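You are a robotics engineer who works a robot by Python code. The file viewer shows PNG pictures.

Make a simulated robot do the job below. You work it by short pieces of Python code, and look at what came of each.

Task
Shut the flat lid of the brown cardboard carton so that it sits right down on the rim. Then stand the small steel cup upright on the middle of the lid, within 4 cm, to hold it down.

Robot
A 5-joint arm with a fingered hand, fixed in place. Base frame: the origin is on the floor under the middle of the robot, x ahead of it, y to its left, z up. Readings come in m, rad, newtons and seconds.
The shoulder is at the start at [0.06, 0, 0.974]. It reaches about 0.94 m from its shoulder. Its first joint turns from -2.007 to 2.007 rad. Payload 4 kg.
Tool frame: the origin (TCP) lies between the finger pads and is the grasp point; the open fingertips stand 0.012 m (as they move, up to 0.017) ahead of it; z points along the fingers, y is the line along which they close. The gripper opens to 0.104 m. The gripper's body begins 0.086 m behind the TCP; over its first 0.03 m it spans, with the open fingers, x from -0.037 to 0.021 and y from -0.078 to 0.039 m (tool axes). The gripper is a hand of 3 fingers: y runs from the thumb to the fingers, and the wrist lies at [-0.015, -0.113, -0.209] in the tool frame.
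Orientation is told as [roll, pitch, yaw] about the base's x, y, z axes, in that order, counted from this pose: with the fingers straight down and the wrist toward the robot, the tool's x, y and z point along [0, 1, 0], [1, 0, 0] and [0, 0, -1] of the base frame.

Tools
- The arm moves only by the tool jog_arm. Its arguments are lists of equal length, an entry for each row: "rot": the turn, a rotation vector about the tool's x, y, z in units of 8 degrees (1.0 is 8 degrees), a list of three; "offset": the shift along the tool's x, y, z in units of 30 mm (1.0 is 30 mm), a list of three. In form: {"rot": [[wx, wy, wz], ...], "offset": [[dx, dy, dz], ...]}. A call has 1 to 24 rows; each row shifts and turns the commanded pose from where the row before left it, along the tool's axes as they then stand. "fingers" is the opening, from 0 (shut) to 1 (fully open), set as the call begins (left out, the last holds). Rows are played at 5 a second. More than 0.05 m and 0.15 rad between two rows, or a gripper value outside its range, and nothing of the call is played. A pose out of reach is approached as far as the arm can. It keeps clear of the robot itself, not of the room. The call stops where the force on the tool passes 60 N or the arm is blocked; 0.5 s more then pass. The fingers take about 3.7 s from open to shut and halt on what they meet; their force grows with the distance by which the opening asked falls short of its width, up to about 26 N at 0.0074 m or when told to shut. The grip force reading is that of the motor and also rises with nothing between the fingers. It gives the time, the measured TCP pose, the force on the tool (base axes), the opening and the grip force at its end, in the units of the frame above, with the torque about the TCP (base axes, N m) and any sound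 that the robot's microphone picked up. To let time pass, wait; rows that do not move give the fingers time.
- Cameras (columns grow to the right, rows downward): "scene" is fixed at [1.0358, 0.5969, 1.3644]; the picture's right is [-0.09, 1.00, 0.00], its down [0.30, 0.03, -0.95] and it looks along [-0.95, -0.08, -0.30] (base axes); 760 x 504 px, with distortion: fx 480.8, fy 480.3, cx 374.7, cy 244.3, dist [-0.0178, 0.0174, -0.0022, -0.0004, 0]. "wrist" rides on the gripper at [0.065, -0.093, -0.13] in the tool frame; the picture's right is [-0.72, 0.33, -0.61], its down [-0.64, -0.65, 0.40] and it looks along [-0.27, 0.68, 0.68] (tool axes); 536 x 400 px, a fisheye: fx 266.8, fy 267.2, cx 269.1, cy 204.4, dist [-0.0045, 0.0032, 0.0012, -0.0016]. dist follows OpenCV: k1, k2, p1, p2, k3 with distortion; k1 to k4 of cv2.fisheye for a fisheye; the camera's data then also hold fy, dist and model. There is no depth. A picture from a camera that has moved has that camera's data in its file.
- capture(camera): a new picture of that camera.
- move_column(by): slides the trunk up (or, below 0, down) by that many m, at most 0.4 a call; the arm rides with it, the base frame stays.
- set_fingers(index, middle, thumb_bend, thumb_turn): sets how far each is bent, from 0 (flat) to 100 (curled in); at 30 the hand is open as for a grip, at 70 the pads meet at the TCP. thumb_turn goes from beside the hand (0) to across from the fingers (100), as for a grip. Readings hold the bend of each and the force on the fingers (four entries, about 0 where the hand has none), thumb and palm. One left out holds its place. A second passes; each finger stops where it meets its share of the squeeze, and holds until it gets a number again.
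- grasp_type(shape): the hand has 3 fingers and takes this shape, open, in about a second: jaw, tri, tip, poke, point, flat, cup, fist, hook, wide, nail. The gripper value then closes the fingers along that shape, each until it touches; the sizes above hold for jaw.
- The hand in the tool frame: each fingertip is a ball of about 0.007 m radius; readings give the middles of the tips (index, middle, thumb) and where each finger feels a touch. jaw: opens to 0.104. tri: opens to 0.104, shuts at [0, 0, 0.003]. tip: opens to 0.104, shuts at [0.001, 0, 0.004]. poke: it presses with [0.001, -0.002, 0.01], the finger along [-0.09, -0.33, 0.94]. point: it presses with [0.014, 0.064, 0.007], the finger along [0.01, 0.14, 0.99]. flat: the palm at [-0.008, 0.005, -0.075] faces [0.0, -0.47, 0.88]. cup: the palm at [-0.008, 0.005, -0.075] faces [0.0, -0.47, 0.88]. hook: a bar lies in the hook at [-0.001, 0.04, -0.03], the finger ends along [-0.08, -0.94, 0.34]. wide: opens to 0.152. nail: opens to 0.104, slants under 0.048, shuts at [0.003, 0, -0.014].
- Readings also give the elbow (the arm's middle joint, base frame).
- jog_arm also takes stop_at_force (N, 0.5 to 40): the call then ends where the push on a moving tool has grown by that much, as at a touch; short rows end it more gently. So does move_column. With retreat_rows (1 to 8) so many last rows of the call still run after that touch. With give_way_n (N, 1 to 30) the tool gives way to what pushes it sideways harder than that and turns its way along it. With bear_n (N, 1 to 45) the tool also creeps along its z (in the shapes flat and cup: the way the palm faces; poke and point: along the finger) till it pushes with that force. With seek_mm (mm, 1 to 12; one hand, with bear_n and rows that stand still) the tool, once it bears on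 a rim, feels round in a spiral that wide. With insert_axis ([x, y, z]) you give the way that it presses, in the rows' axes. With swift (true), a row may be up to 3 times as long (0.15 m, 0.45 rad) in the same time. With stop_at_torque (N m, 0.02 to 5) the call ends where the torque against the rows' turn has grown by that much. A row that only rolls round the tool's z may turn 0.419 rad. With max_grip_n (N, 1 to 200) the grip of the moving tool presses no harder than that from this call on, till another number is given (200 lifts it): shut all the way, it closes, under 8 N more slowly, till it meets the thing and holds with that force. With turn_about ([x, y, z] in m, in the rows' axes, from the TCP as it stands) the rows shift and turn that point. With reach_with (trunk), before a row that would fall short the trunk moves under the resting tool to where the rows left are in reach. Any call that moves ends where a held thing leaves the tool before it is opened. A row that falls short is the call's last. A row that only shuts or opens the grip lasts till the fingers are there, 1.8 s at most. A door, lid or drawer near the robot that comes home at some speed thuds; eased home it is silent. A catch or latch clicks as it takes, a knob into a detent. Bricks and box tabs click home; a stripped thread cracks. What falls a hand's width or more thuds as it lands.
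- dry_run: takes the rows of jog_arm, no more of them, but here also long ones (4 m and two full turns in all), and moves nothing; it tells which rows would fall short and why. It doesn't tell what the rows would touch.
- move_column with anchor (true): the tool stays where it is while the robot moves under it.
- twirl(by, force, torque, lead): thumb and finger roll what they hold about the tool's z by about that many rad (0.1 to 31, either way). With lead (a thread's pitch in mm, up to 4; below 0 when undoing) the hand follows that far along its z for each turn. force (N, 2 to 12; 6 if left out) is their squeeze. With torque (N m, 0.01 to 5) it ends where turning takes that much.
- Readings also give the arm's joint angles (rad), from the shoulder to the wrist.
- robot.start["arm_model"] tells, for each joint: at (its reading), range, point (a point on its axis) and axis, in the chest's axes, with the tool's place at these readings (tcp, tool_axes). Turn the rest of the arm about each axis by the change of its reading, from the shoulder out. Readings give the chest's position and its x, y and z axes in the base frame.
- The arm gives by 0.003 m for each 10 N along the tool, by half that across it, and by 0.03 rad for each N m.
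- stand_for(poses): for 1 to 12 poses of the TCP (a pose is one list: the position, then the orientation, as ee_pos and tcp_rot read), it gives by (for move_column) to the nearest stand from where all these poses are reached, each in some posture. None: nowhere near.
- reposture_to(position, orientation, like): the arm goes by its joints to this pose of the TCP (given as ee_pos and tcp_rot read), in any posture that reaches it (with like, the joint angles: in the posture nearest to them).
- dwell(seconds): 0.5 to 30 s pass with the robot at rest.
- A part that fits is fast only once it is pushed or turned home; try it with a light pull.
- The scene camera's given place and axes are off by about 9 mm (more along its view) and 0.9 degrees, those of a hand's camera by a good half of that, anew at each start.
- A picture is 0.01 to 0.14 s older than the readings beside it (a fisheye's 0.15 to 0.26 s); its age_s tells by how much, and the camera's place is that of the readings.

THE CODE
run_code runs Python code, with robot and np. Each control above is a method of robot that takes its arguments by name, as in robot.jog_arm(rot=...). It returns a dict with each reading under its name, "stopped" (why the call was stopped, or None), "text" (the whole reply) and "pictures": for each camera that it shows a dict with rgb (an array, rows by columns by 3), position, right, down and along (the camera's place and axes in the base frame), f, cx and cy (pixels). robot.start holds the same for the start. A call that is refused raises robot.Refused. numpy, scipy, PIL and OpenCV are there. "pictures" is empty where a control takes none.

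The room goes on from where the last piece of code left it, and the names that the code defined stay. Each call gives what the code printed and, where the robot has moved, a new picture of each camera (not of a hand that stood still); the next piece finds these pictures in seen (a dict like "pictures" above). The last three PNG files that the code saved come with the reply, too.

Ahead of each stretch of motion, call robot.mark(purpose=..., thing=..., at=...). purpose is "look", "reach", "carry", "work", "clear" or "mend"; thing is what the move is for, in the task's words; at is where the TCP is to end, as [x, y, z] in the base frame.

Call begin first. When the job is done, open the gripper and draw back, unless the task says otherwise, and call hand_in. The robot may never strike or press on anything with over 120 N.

Request:
begin()

```text
The code runs in /workdir/runs/start0.
t: 0.0
ee_pos: [0.4626, 0.3037, 1.2027]
tcp_rot: [0.006, 0.0, 0.604]
force: [-0.1, 0.7, -1.0]
torque: [0.0, -0.02, -0.04]
opening: 0.1038
gripper_force: 0.1
shape: jaw
bend: [30.0, 30.0, 30.0, 97.0]
finger forces: [0.0, 0.0, 0.0, 0.0, 0.0, 0.0]
fingertips: [[0.0065, 0.0585, 0.0033], [-0.0113, 0.0588, 0.004], [0.0001, -0.0596, 0.0027]]
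joint angles: [-0.614, 0.031, 0.0, 1.361, 0.0, 1.103, 0.012]
elbow: [0.0979, 0.0299, 1.3151]
trunk travel left (down, up): [-0.487, 0.503]
chest position: [0.0004, 0.0002, 0.9748]
chest axes: [[1.0, 0.0, 0.0], [0.0, 1.0, -0.0001], [0.0, 0.0001, 1.0]]
at 0 s; pictures: scene, wrist
```

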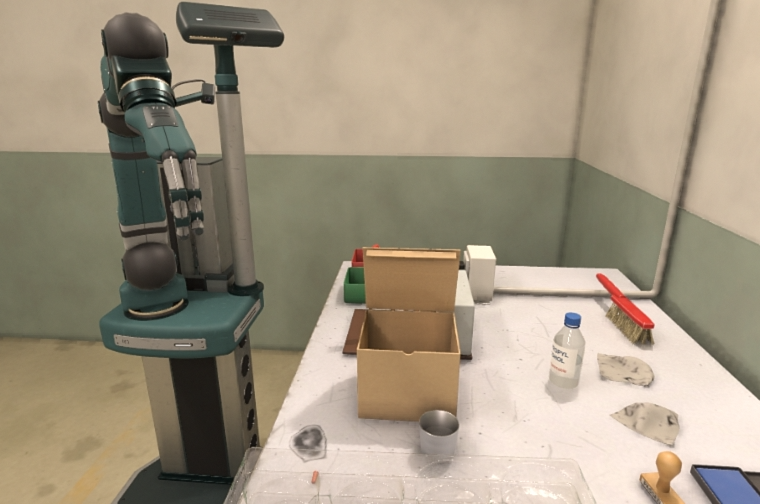

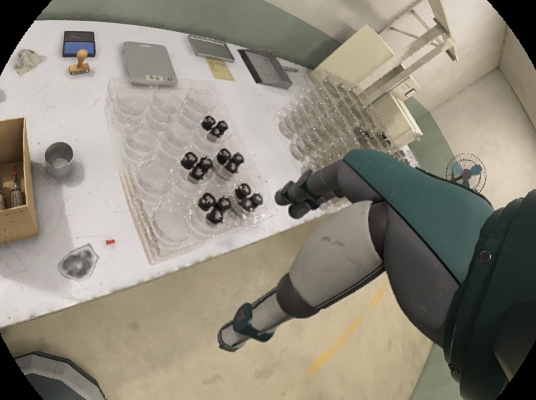

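```python
import numpy as np, cv2
from PIL import Image
s=robot.start
for k,v in s.items():
    if k!='pictures': print(k,':',v)
for c,p in s['pictures'].items():
    print(c,{k:v for k,v in p.items() if k!='rgb'})
sc=s['pictures']['scene']; wr=s['pictures']['wrist']
Image.fromarray(sc['rgb']).crop((300,220,540,480)).resize((960,1040),Image.LANCZOS).save('a.png')
Image.fromarray(wr['rgb']).resize((1340,1000),Image.LANCZOS).save('b.png')
Image.fromarray(sc['rgb']).resize((1520,1008),Image.LANCZOS).save('c.png')
```

```text
stopped : None
text : t: 0.0
ee_pos: [0.4626, 0.3037, 1.2027]
tcp_rot: [0.006, 0.0, 0.604]
force: [-0.1, 0.7, -1.0]
torque: [0.0, -0.02, -0.04]
opening: 0.1038
gripper_force: 0.1
shape: jaw
bend: [30.0, 30.0, 30.0, 97.0]
finger forces: [0.0, 0.0, 0.0, 0.0, 0.0, 0.0]
fingertips: [[0.0065, 0.0585, 0.0033], [-0.0113, 0.0588, 0.004], [0.0001, -0.0596, 0.0027]]
joint angles: [-0.614, 0.031, 0.0, 1.361, 0.0, 1.103, 0.012]
elbow: [0.0979, 0.0299, 1.3151]
trunk travel left (down, up): [-0.487, 0.503]
chest position: [0.0004, 0.0002, 0.9748]
chest axes: [[1.0, 0.0, 0.0], [0.0, 1.0, -0.0001], [0.0, 0.0001, 1.0]]
t : 0.0
ee_pos : [0.4626, 0.3037, 1.2027]
tcp_rot : [0.006, 0.0, 0.604]
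force : [-0.1, 0.7, -1.0]
torque : [0.0, -0.02, -0.04]
opening : 0.1038
gripper_force : 0.1
shape : jaw
bend : [30.0, 30.0, 30.0, 97.0]
finger forces : [0.0, 0.0, 0.0, 0.0, 0.0, 0.0]
fingertips : [[0.0065, 0.0585, 0.0033], [-0.0113, 0.0588, 0.004], [0.0001, -0.0596, 0.0027]]
joint angles : [-0.614, 0.031, 0.0, 1.361, 0.0, 1.103, 0.012]
elbow : [0.0979, 0.0299, 1.3151]
trunk travel left (down, up) : [-0.487, 0.503]
chest position : [0.0004, 0.0002, 0.9748]
chest axes : [[1.0, 0.0, 0.0], [0.0, 1.0, -0.0001], [0.0, 0.0001, 1.0]]
arm_model : {'at': [-0.61488, 0.03159, 0.0, 1.36171, 0.0, 1.1027, 0.01222], 'range': [[-1.95477, 1.95477], [-0.31416, 2.70526], [0.0, 0.0], [0.03491, 2.56563], [0.0, 0.0], [-2.00713, 2.00713], [-3.00197, 3.00197]], 'point': [[0.06, -0.0001, -0.0999], [0.06, -0.0001, 0.0001], [0.0626, 0.0017, 0.1018], [0.0992, 0.0275, 0.3381], [0.1851, 0.0882, 0.3949], [0.3789, 0.2251, 0.4376], [0.4133, 0.2494, 0.3816]], 'axis': [[0.0, 0.0001, -1.0], [-0.5769, 0.8168, 0.0001], [0.0, 0.0, 0.0], [-0.5769, 0.8168, 0.0001], [0.0, 0.0, 0.0], [-0.5769, 0.8168, 0.0001], [0.4915, 0.3473, -0.7986]], 'slides': [False, False, False, False, False, False, False], 'tcp': [0.4628, 0.3033, 0.2284], 'tool_axes': [[-0.5689, 0.8224, 0.0075], [0.8224, 0.5689, 0.0], [-0.0043, 0.0061, -1.0]]}
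scene {'position': array([1.0358, 0.5969, 1.3644]), 'right': array([-0.0885,  0.9961,  0.    ]), 'down': array([ 0.3009,  0.0267, -0.9533]), 'along': array([-0.9496, -0.0844, -0.302 ]), 'f': 480.8, 'cx': 374.7, 'cy': 244.3, 'fy': 480.3, 'dist': array([-0.0178,  0.0174, -0.0022, -0.0004,  0.    ]), 'model': 'radial', 'age_s': 0.064}
wrist {'position': array([0.3496, 0.3035, 1.3325]), 'right': array([ 0.6808, -0.409 ,  0.6077]), 'down': array([-0.1731, -0.8959, -0.4091]), 'along': array([ 0.7118,  0.1732, -0.6807]), 'f': 266.8, 'cx': 269.1, 'cy': 204.4, 'fy': 267.2, 'dist': array([-0.0045,  0.0032,  0.0012, -0.0016]), 'model': 'fisheye', 'age_s': 0.194}
at 0 s; pictures: a.png, b.png, c.png
```

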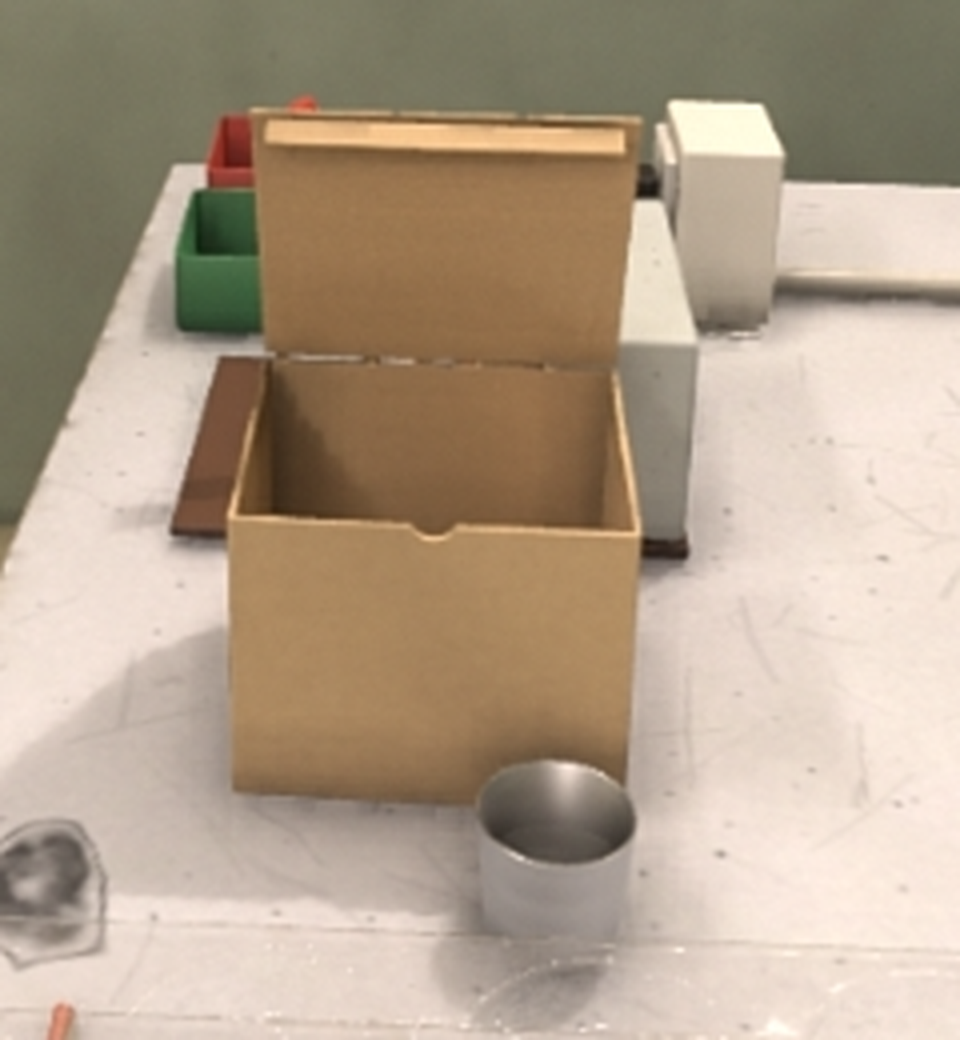

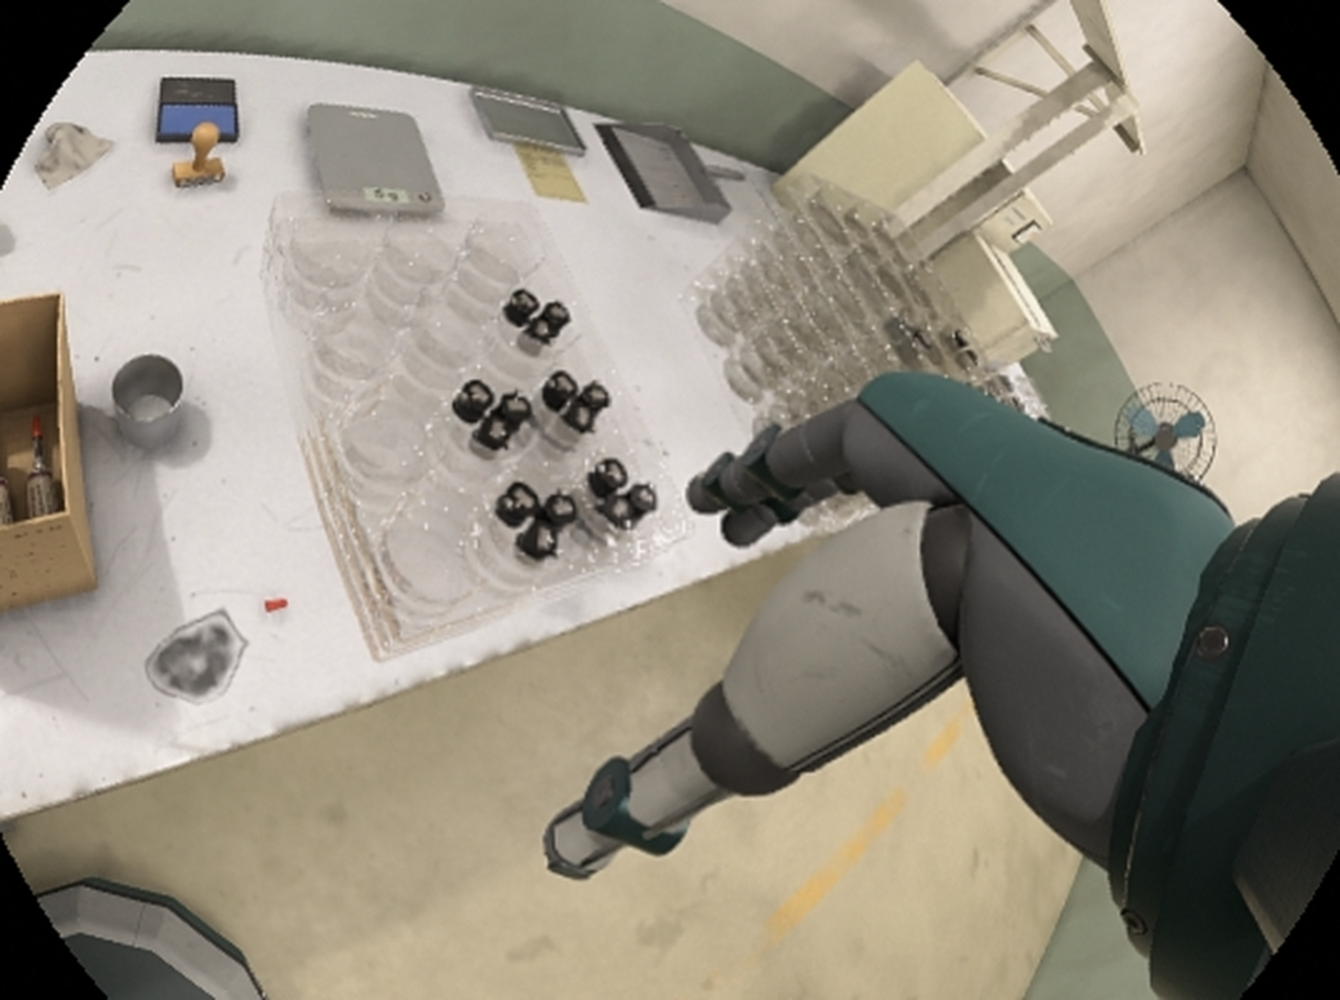

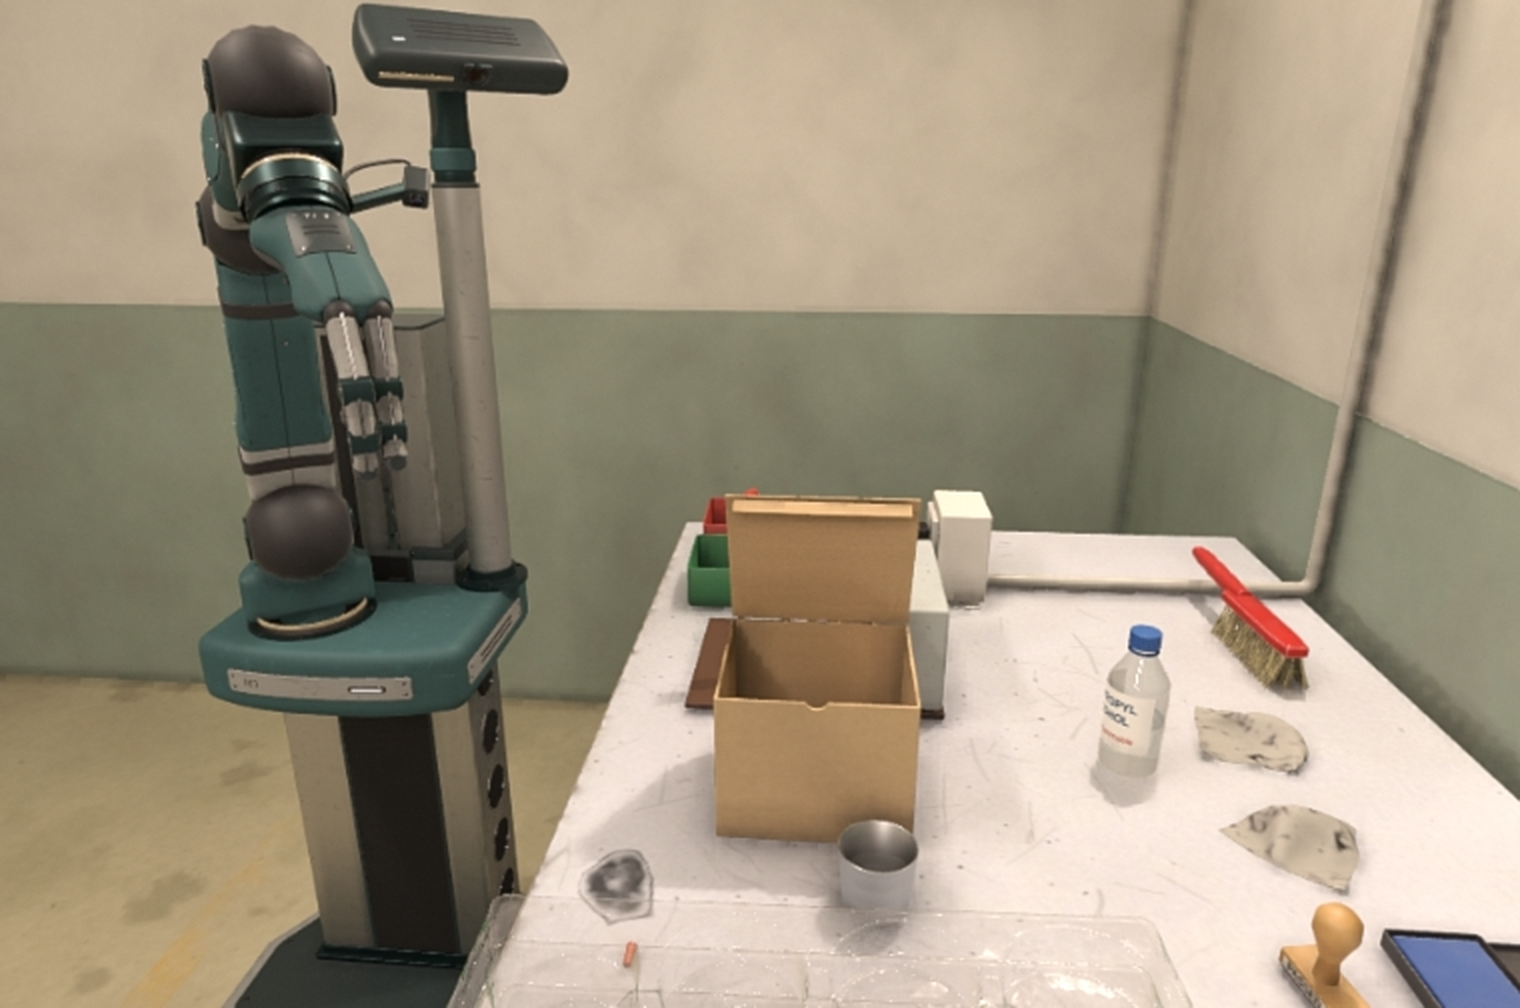

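```python
from scipy.spatial.transform import Rotation as Rot
def K(c): return np.array([[c['f'],0,c['cx']],[0,c['fy'],c['cy']],[0,0,1.]])
def Rc(c): return np.array([c['right'],c['down'],c['along']]).T
def ray(c,u,v):
    p=np.array([[[u,v]]],float)
    if c['model']=='fisheye': q=cv2.fisheye.undistortPoints(p,K(c),np.array(c['dist'],float))[0,0]
    else: q=cv2.undistortPoints(p,K(c),np.array(c['dist'],float))[0,0]
    d=Rc(c)@np.array([q[0],q[1],1.]); return np.array(c['position']),d/np.linalg.norm(d)
def proj(c,P):
    P=np.atleast_2d(np.array(P,float)); X=(P-np.array(c['position']))@Rc(c)
    if c['model']=='fisheye':
        r=np.hypot(X[:,0],X[:,1]); th=np.arctan2(r,X[:,2]); k=c['dist']
        td=th*(1+k[0]*th**2+k[1]*th**4+k[2]*th**6+k[3]*th**8)
        return np.stack([c['f']*td*X[:,0]/r+c['cx'],c['fy']*td*X[:,1]/r+c['cy']],1)
    return cv2.projectPoints(X,np.zeros(3),np.zeros(3),K(c),np.array(c['dist'],float))[0][:,0]
def tri(*rays):
    A=np.zeros((3,3));b=np.zeros(3)
    for o,d in rays:
        M=np.eye(3)-np.outer(d,d);A+=M;b+=M@o
    P=np.linalg.solve(A,b)
    return P,[round(float(np.linalg.norm(np.cross(P-o,d))),4) for o,d in rays]
def onz(c,u,v,z):
    o,d=ray(c,u,v); return o+d*(z-o[2])/d[2]
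def zoom(c,box,k,name,pts=None,grid=10):
    im=Image.fromarray(c['rgb']).crop(box).resize(((box[2]-box[0])*k,(box[3]-box[1])*k),Image.BICUBIC)
    a=np.array(im)
    if grid:
        for u in range((box[0]//grid+1)*grid,box[2],grid):
            x=int((u-box[0]+.5)*k); cv2.line(a,(x,0),(x,8),(255,0,0),1)
            if (u//grid)%2==0: cv2.putText(a,str(u),(x-12,20),0,.4,(255,0,0),1)
        for v in range((box[1]//grid+1)*grid,box[3],grid):
            y=int((v-box[1]+.5)*k); cv2.line(a,(0,y),(8,y),(255,0,0),1)
            if (v//grid)%2==0: cv2.putText(a,str(v),(10,y+4),0,.4,(255,0,0),1)
    if pts is not None:
        for u,v in pts: cv2.circle(a,(int((u-box[0]+.5)*k),int((v-box[1]+.5)*k)),2,(0,255,0),-1)
    Image.fromarray(a).save(name)
np.set_printoptions(precision=4,suppress=True)
zoom(wr,(0,100,130,290),7,'a.png')
zoom(sc,(345,235,475,365),8,'b.png')
zoom(sc,(345,340,475,470),8,'c.png')
for n,a,b in [('FTR',(459.6,352.6),(24.5,117.3)),('FTL',(357.4,348.6),(27.3,204)),('FBL',(358.4,417),(38.5,235)),('cup',(438.6,422.6),(58.5,154)),('cap',(314.7,477),(110,241.7)),('stamp',(668.5,464),(82,54.5))]:
    print(n,*tri(ray(sc,*a),ray(wr,*b)))
```

```text
FTR [0.3017 0.6714 0.9337] [0.0086, 0.0086]
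FTL [0.3045 0.4976 0.9383] [0.0049, 0.0049]
FBL [0.3035 0.4975 0.7965] [0.0049, 0.0049]
cup [0.3701 0.6388 0.8447] [0.0052, 0.0052]
cap [0.4493 0.449  0.795 ] [0.0025, 0.0025]
stamp [0.4396 0.9667 0.8456] [0.0073, 0.0073]
at 0 s; pictures: a.png, b.png, c.png
```

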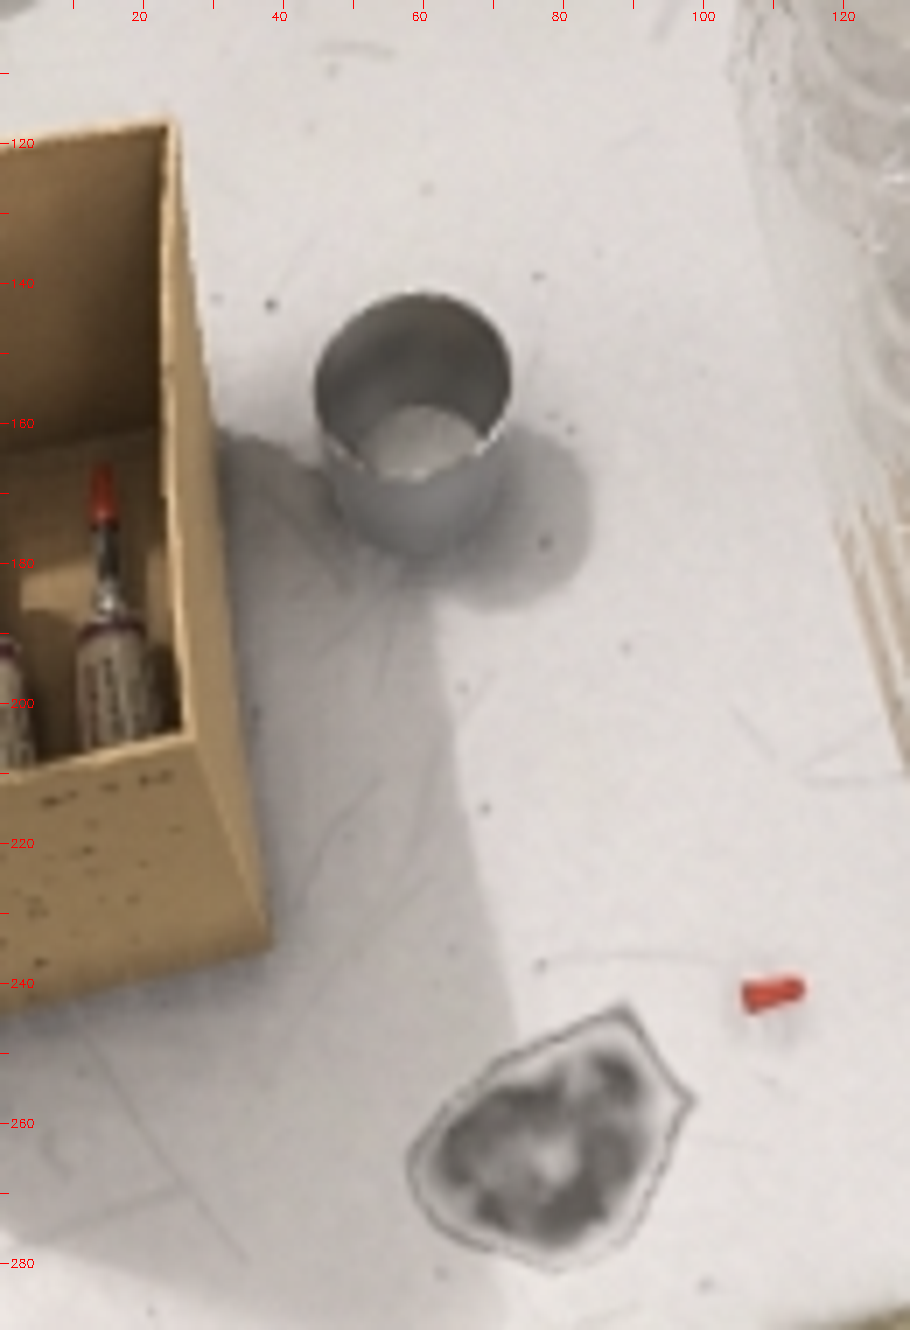

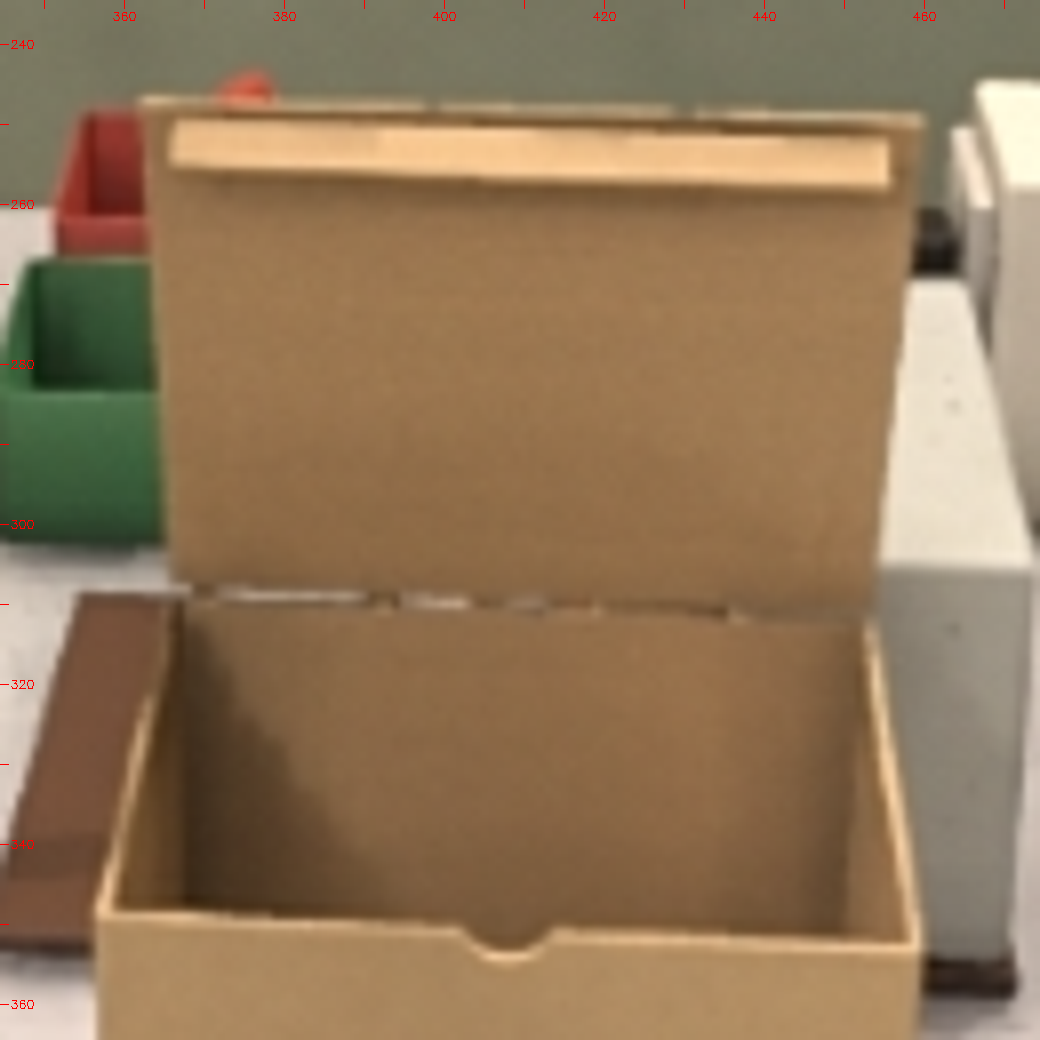

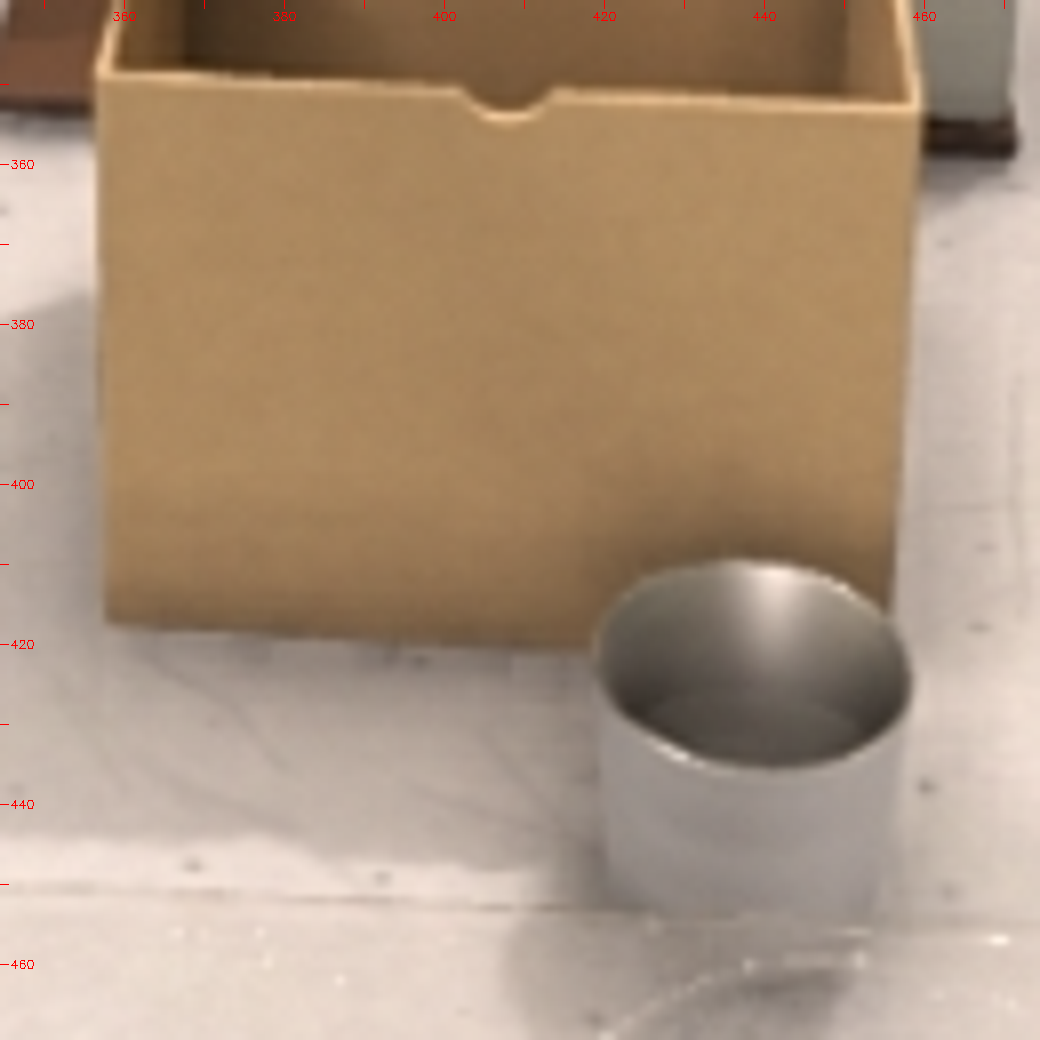

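```python
R0=np.array([[0,1,0],[1,0,0],[0,0,-1.]]).T
def Rtool(rpy): return Rot.from_euler('xyz',rpy).as_matrix()@R0
def rpy_of(R): return Rot.from_matrix(R@R0.T).as_euler('xyz')
print(Rtool(s['tcp_rot']).T)
tips=np.array(s['ee_pos'])+np.array(s['fingertips'])@Rtool(s['tcp_rot']).T
print(tips, proj(sc,tips), proj(wr,tips))
zoom(sc,(140,140,240,260),8,'a.png',proj(sc,tips))
zoom(wr,(190,150,350,370),5,'b.png',proj(wr,tips))
for z in (0.936,):
    for n,p in [('FTL',(356.5,348.8)),('FTR',(459.5,353)),('BTL',(365.8,309.5)),('BTR',(454,312.5))]:
        print(n,onz(sc,*p,z))
for p in [(362,246.8),(459.7,249.2)]:
    o,d=ray(sc,*p)
    for x in (0.1,0.12,0.14,0.16,0.18,0.2): print(o+d*(x-o[0])/d[0])
zoom(sc,(230,380,760,504),3,'c.png')
```

```text
[[-0.5679  0.8231  0.006 ]
 [ 0.8231  0.5679  0.    ]
 [-0.0034  0.0049 -1.    ]]
[[0.507  0.3423 1.1994]
 [0.5174 0.3278 1.1986]
 [0.4135 0.2699 1.2   ]] [[201.5463 236.9351]
 [186.0093 239.7722]
 [180.3285 215.954 ]] [[282.4167 194.7495]
 [297.4878 209.2775]
 [225.8997 340.2944]]
FTL [0.2959 0.4992 0.936 ]
FTR [0.2947 0.6777 0.936 ]
BTL [0.1354 0.4984 0.936 ]
BTR [0.1339 0.6791 0.936 ]
[0.1    0.4875 1.0606]
[0.12   0.4898 1.0671]
[0.14   0.4922 1.0736]
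[0.16   0.4945 1.0801]
[0.18   0.4968 1.0866]
[0.2    0.4992 1.0931]
[0.1    0.6865 1.0611]
[0.12   0.6846 1.0676]
[0.14   0.6827 1.0741]
[0.16   0.6807 1.0806]
[0.18   0.6788 1.0871]
[0.2    0.6769 1.0936]
at 0 s; pictures: a.png, b.png, c.png
```

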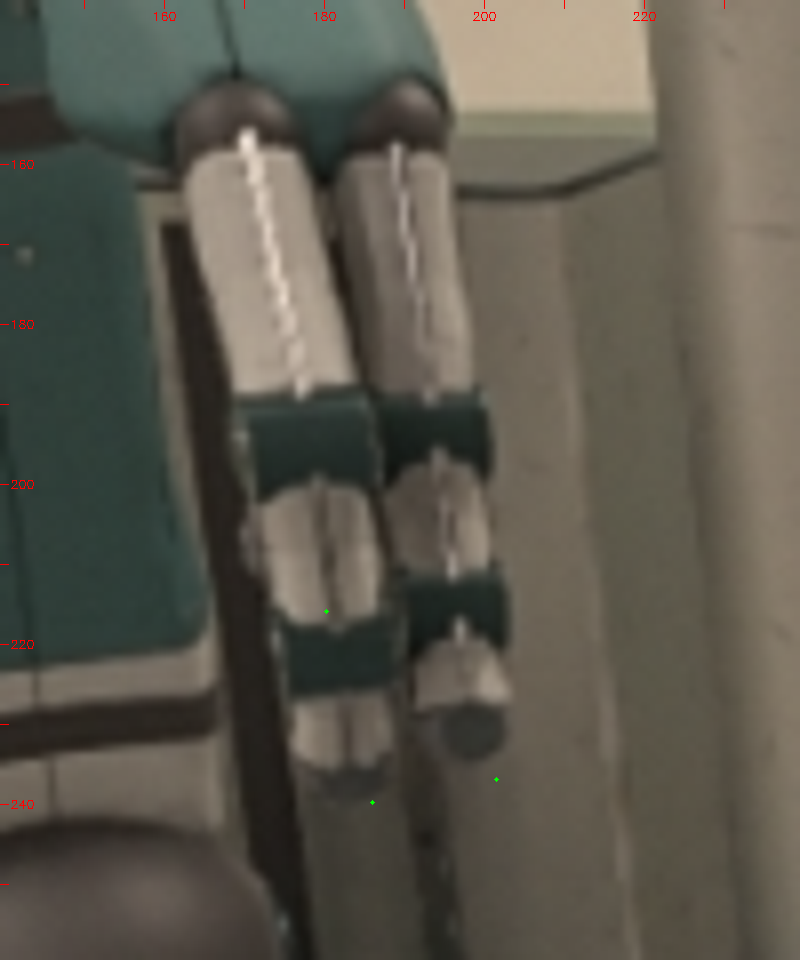

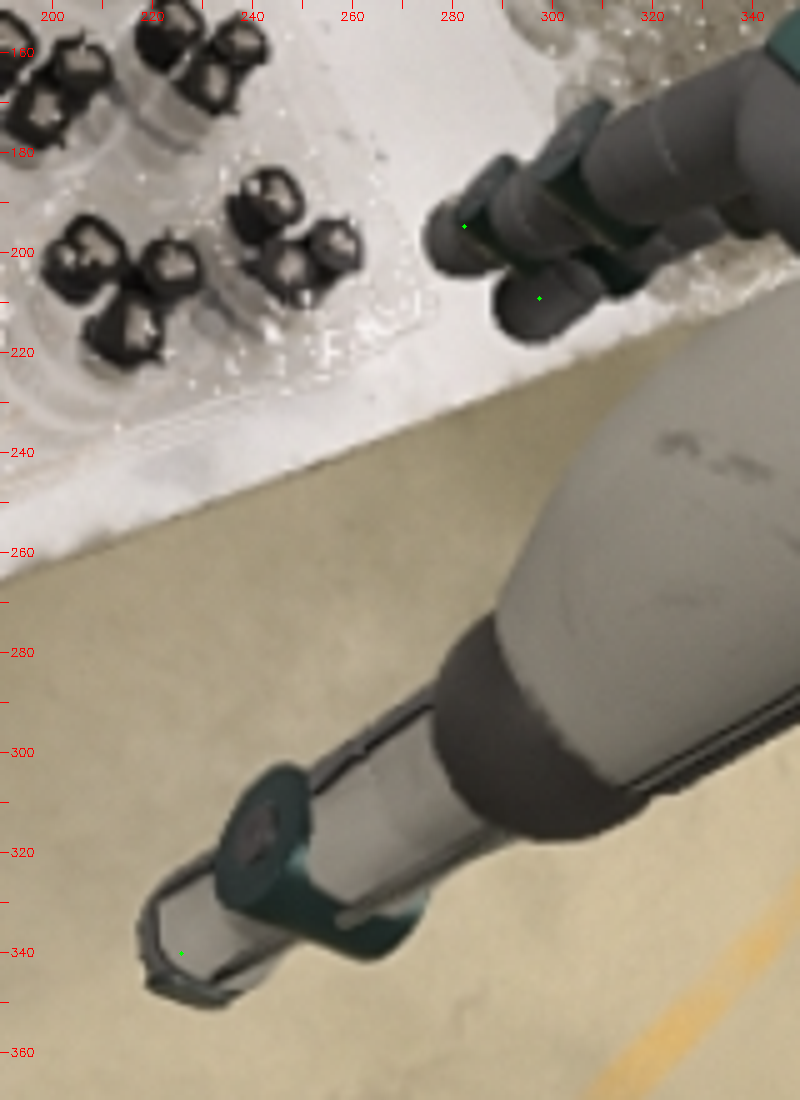

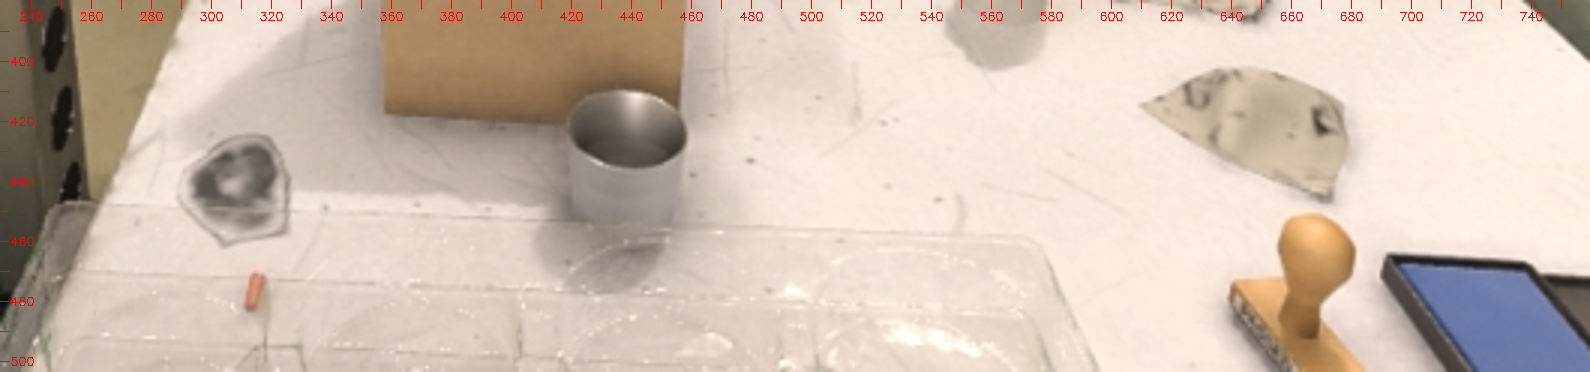

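```python
from scipy.optimize import least_squares
def adj(c,d):
    R=Rc(c); U,_,Vt=np.linalg.svd(R); R=U@Vt
    n=dict(c); n['position']=np.array(c['position'])+R@d[:3]
    R2=R@Rot.from_rotvec(d[3:]).as_matrix()
    n['right'],n['down'],n['along']=R2.T; return n
def boxpts(b,zt):
    cx,cy,yaw,D,W,H,ang=b
    ex=np.array([np.cos(yaw),np.sin(yaw),0]);ey=np.array([-np.sin(yaw),np.cos(yaw),0]);ez=np.array([0,0,1.])
    c=np.array([cx,cy,zt]);P={}
    for f,sx in(('F',1),('B',-1)):
        for l,sy in(('L',-1),('R',1)):
            P[f+'B'+l]=c+sx*D/2*ex+sy*W/2*ey; P[f+'T'+l]=P[f+'B'+l]+H*ez
    for l in 'LR': P['L'+l]=P['BT'+l]+0.002*ez+D*(np.cos(ang)*ex+np.sin(ang)*ez)
    return P
obs=[(sc,'s',{'FTL':(356.4,348.8),'FTR':(459.5,353),'BTL':(365.8,309.5),'BTR':(454,312.3),'FBL':(357.8,417.2),'LL':(362,246.8),'LR':(459.7,249.2),
      'A':(304,461),'B':(325,457.5),'cap':(314.5,476.5),'cup':(438.5,422.5),'t0':(197.6,228.8),'t1':(182.3,232.6),'stamp':(668.3,463.5)}),
     (wr,'w',{'FTR':(24.6,116.3),'FTL':(27.3,204.6),'FBL':(38.5,234.5),'A':(98.3,256.8),'B':(88.5,243.3),'cap':(110,241.5),'cup':(58.6,154.6),'t0':(282,197),'t1':(296.5,210.2),'t2':(226.5,340),'stamp':(81.7,54.3)})]
def model(x):
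    zt=x[12];P=boxpts(x[13:20],zt)
    P['A']=np.r_[x[20:22],zt];P['B']=np.r_[x[22:24],zt];P['cap']=np.r_[x[24:26],zt+0.004];P['cup']=x[26:29];P['stamp']=x[29:32]
    for i in range(3):P['t%d'%i]=tips[i]
    return P
def res(x):
    P=model(x);r=[x[0:3]/np.array([.005,.005,.008]),x[3:6]/0.009,x[6:9]/0.003,x[9:12]/0.006]
    for c,t,o in obs:
        cc=adj(c,x[:6] if t=='s' else x[6:12])
        for k,uv in o.items(): r.append((proj(cc,P[k])[0]-uv)/(1.5 if k[0]=='t' else 0.6))
    return np.concatenate(r)
x0=np.r_[np.zeros(12),0.79,0.22,0.585,0,0.15,0.175,0.14,1.55,.42,.43,.41,.47,.45,.45,.37,.64,.845,.44,.97,.845]
f=least_squares(res,x0);X=f.x;sd=np.sqrt(np.diag(np.linalg.inv(f.jac.T@f.jac)))
print(X[:12]);print(X[12:]);print(sd[12:]);print(f.fun.round(1))
for k,v in model(X).items():print(k,v)
scA=adj(sc,X[:6]);wrA=adj(wr,X[6:12])
zc=X[28]
print('cup d',np.linalg.norm(onz(scA,418.5,421,zc)-onz(scA,458.5,424,zc)),np.linalg.norm(onz(wrA,44.4,155,zc)-onz(wrA,72.7,154,zc)))
print('tray',tri(ray(scA,249,447),ray(wrA,151,264)),tri(ray(scA,574,459),ray(wrA,111,78)))
for n,p in [('greybox front bottom R',(471,358.5)),('board FL',(343,353)),('board BL',(355,309.5)),('bottle',(563,385)),('edge',(265,445)),('edge2',(343,262))]: print(n,onz(scA,*p,X[12]))
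```

```text
[ 0.0012  0.0024  0.0098 -0.0143 -0.0003  0.0039  0.0005 -0.0014 -0.0031
 -0.0005  0.      0.0024]
[0.7826 0.2247 0.5885 0.0002 0.1556 0.1765 0.1426 1.2618 0.4172 0.4272
 0.4057 0.4593 0.4513 0.4513 0.371  0.6419 0.8352 0.4409 0.9677 0.8408]
[0.0052 0.0034 0.0035 0.0068 0.003  0.002  0.0019 0.0297 0.0023 0.002
 0.0024 0.0023 0.0023 0.0021 0.0028 0.0038 0.0049 0.0039 0.0074 0.0055]
[ 0.2  0.5  1.2 -1.6 -0.   0.4  0.2 -0.5 -1.  -0.1  0.   0.4  0.1  0.4
  0.2  0.5  0.2 -0.3 -0.8  0.1 -0.1  0.3  0.7  0.1 -0.6  0.   0.4  0.2
  0.2 -0.5 -0.  -0.3 -0.3  0.2  0.  -0.1 -0.4 -0.7  0.1 -0.1  0.1 -1.5
 -0.5  0.3  0.   0.7 -0.   0.5  0.6  0.1  0.3 -0.1 -0.2 -0.4 -0.3 -0.3
 -0.   0.4 -0.2 -0.1  0.1  0.3]
FBL [0.3025 0.5003 0.7826]
FTL [0.3025 0.5003 0.9252]
FBR [0.3025 0.6768 0.7826]
FTR [0.3025 0.6768 0.9252]
BBL [0.147  0.5003 0.7826]
BTL [0.147  0.5003 0.9252]
BBR [0.1469 0.6768 0.7826]
BTR [0.1469 0.6768 0.9252]
LL [0.1943 0.5003 1.0754]
LR [0.1942 0.6768 1.0754]
A [0.4172 0.4272 0.7826]
B [0.4057 0.4593 0.7826]
cap [0.4513 0.4513 0.7866]
cup [0.371  0.6419 0.8352]
stamp [0.4409 0.9677 0.8408]
t0 [0.507  0.3423 1.1994]
t1 [0.5174 0.3278 1.1986]
t2 [0.4135 0.2699 1.2   ]
cup d 0.06485766934280505 0.0638754001619709
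tray (array([0.4941, 0.3701, 0.874 ]), [0.0001, 0.0001]) (array([0.5029, 0.8099, 0.8923]), [0.002, 0.002])
greybox front bottom R [0.0844 0.7263 0.7826]
board FL [0.0841 0.4401 0.7826]
board BL [-0.1387  0.4391  0.7826]
bottle [0.1707 0.9014 0.7826]
edge [0.3867 0.3529 0.7826]
edge2 [-0.4994  0.3519  0.7826]
at 0 s; pictures: none, as the robot has not moved
```

```python
from scipy.interpolate import CubicSpline
am=s['arm_model'];TA=np.array(am['tool_axes'])
a_t=TA@np.array(am['axis'][6]);a_t/=np.linalg.norm(a_t)
w_t=TA@(np.array(am['point'][5])-np.array(am['tcp']));print(a_t,w_t)
def feas(p,pitch=0.,roll=0.):
    az=np.arctan2(p[1],p[0]-0.06)
    for _ in range(40):
        R=Rot.from_euler('z',az).as_matrix()@Rot.from_euler('y',pitch).as_matrix()@R0@Rot.from_rotvec(a_t*roll).as_matrix()
        w=np.array(p)+R@w_t; az+=0.6*(np.arctan2(w[1],w[0]-0.06)-az)
    return R
last=s
def cur(): return np.array(last['ee_pos']),Rtool(last['tcp_rot'])
def rows(Q,start=None):
    p,R=start or cur();ro=[];of=[]
    for q in Q:
        q=np.r_[q,0,0][:5];R2=feas(q[:3],q[3],q[4])
        of.append((R.T@(q[:3]-p)/0.03).tolist());ro.append((Rot.from_matrix(R.T@R2).as_rotvec()/np.radians(8)).tolist());p,R=q[:3],R2
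    return dict(rot=ro,offset=of)
def spline(W,n,ease=True):
    W=np.array([np.r_[w,0,0][:5] for w in W],float);d=np.r_[0,np.cumsum(np.linalg.norm(np.diff(W[:,:3],axis=0),axis=1))]
    cs=CubicSpline(d,W,bc_type='natural');t=np.arange(1,n+1)/n
    if ease:t=0.8*(1-np.cos(np.pi*t))/2+0.2*t
    return cs(t*d[-1])
def go(Q,**kw):
    global last
    last=robot.jog_arm(**rows(Q),**kw);print(last['text']);return last
Q1=spline([cur()[0],(0.33,0.48,1.175),(0.19,0.572,1.135),(0.135,0.585,1.098),(0.125,0.585,1.055)],18)
print(Q1[:,:3])
print(robot.dry_run(**rows(Q1))['text'])
def arcpose(th,hx,hz,y,sr=0.125,h=0.010):
    tip=np.array([hx+sr*np.cos(th)-h*np.sin(th),0,hz+sr*np.sin(th)+h*np.cos(th)])
    p=np.array([tip[0],y,tip[2]])
    for _ in range(5):
        o=feas(p)@np.array(last['fingertips'][1]);p=np.array([tip[0]-o[0],y,tip[2]-o[2]])
    return p
Qa=[arcpose(np.radians(t),0.147,0.925,0.585) for t in (72,50,25,0)]
print(np.array(Qa));print(robot.dry_run(**rows(list(Q1)+Qa))['text'])
```

```text
[0.     0.6018 0.7986] [-0.015  -0.1135 -0.2093]
[[0.4578 0.311  1.2017]
 [0.4497 0.3234 1.2   ]
 [0.4383 0.3406 1.1977]
 [0.4238 0.3621 1.1947]
 [0.4063 0.3871 1.1911]
 [0.386  0.4147 1.1869]
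 [0.3628 0.4438 1.182 ]
 [0.3368 0.473  1.1765]
 [0.3082 0.5009 1.1702]
 [0.2774 0.5261 1.1629]
 [0.2449 0.5474 1.1539]
 [0.2118 0.5639 1.1431]
 [0.1792 0.5753 1.1306]
 [0.1517 0.5821 1.1158]
 [0.1349 0.585  1.0979]
 [0.1283 0.5855 1.0792]
 [0.126  0.5853 1.0641]
 [0.125  0.585  1.055 ]]
every row is in reach
fingertips at the last pose, as now bent (base frame): [[0.126, 0.643, 1.053], [0.143, 0.642, 1.052], [0.117, 0.526, 1.054]]
[[0.1542 0.585  1.051 ]
 [0.1942 0.585  1.0312]
 [0.2277 0.585  0.9909]
 [0.2424 0.585  0.939 ]]
every row is in reach
fingertips at the last pose, as now bent (base frame): [[0.255, 0.642, 0.937], [0.271, 0.637, 0.936], [0.223, 0.529, 0.938]]
at 0 s; pictures: scene, wrist
```

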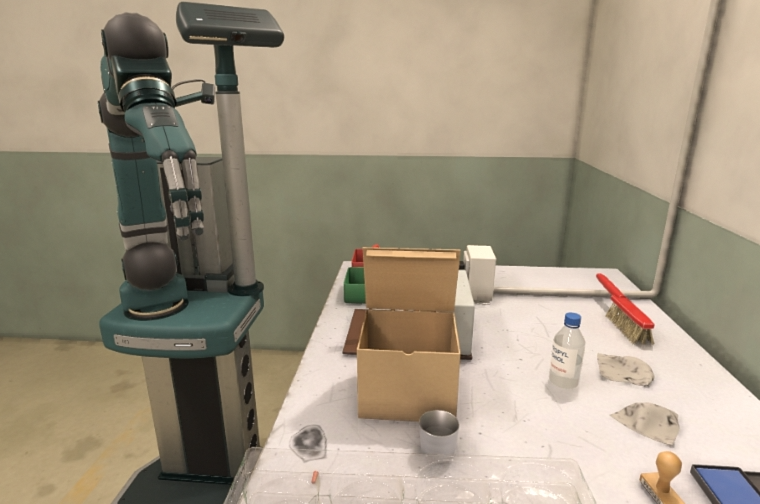

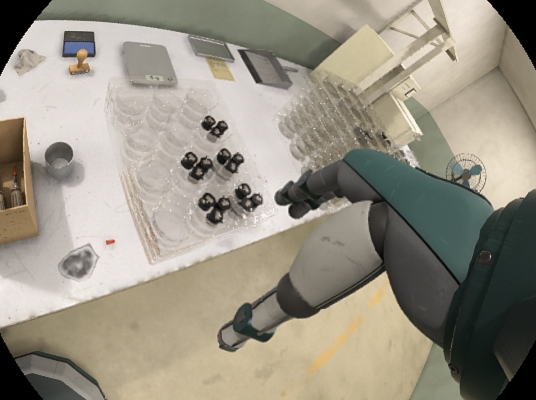

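```python
robot.mark(purpose="reach",thing="flat lid of the brown cardboard carton",at=[0.125,0.585,1.055])
r=go(Q1)
```

```text
t: 4.0
ee_pos: [0.1249, 0.5838, 1.0565]
tcp_rot: [0.002, -0.004, 1.43]
force: [-0.3, 1.3, 0.2]
torque: [0.02, -0.03, 0.01]
opening: 0.1038
gripper_force: 0.0
shape: jaw
bend: [30.0, 30.0, 30.0, 97.0]
finger forces: [0.0, 0.0, 0.0, 0.0, 0.0, 0.0]
fingertips: [[0.0065, 0.0585, 0.0033], [-0.0113, 0.0588, 0.004], [0.0001, -0.0596, 0.0027]]
joint angles: [-1.435, 0.243, 0.0, 1.517, 0.0, 0.731, 0.003]
elbow: [0.0786, 0.1168, 1.2964]
joints allow a turn about the tool's z of: [0.0, 0.0]
trunk travel left (down, up): [-0.487, 0.503]
chest position: [0.0004, 0.0003, 0.9748]
chest axes: [[1.0, 0.0, 0.0], [0.0, 1.0, -0.0002], [0.0, 0.0002, 1.0]]
at 4 s; pictures: scene, wrist
```

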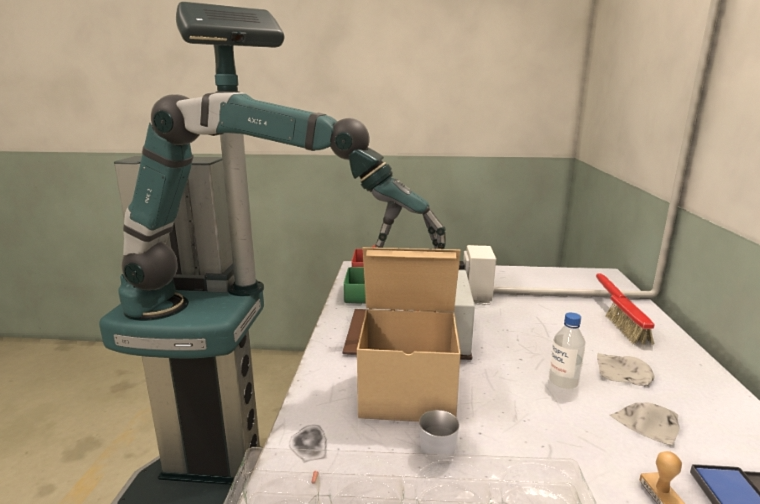

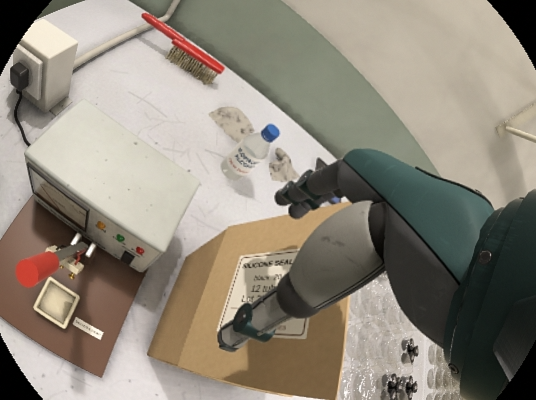

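```python
w2=seen['wrist'];s2=seen['scene'];P=model(X)
pp=proj(adj(w2,X[6:12]),[P[k] for k in('BBL','BBR','BTL','BTR','LL','LR')]);print(pp)
zoom(w2,(135,180,365,400),5,'a.png',pp)
zoom(w2,(170,90,330,230),6,'b.png')
zoom(s2,(530,260,690,410),6,'c.png')
```

```text
[[147.7503 357.2245]
 [188.0189 257.9212]
 [179.9423 369.748 ]
 [230.5984 229.2024]
 [335.3547 404.6753]
 [353.9218 199.0744]]
at 4 s; pictures: a.png, b.png, c.png
```

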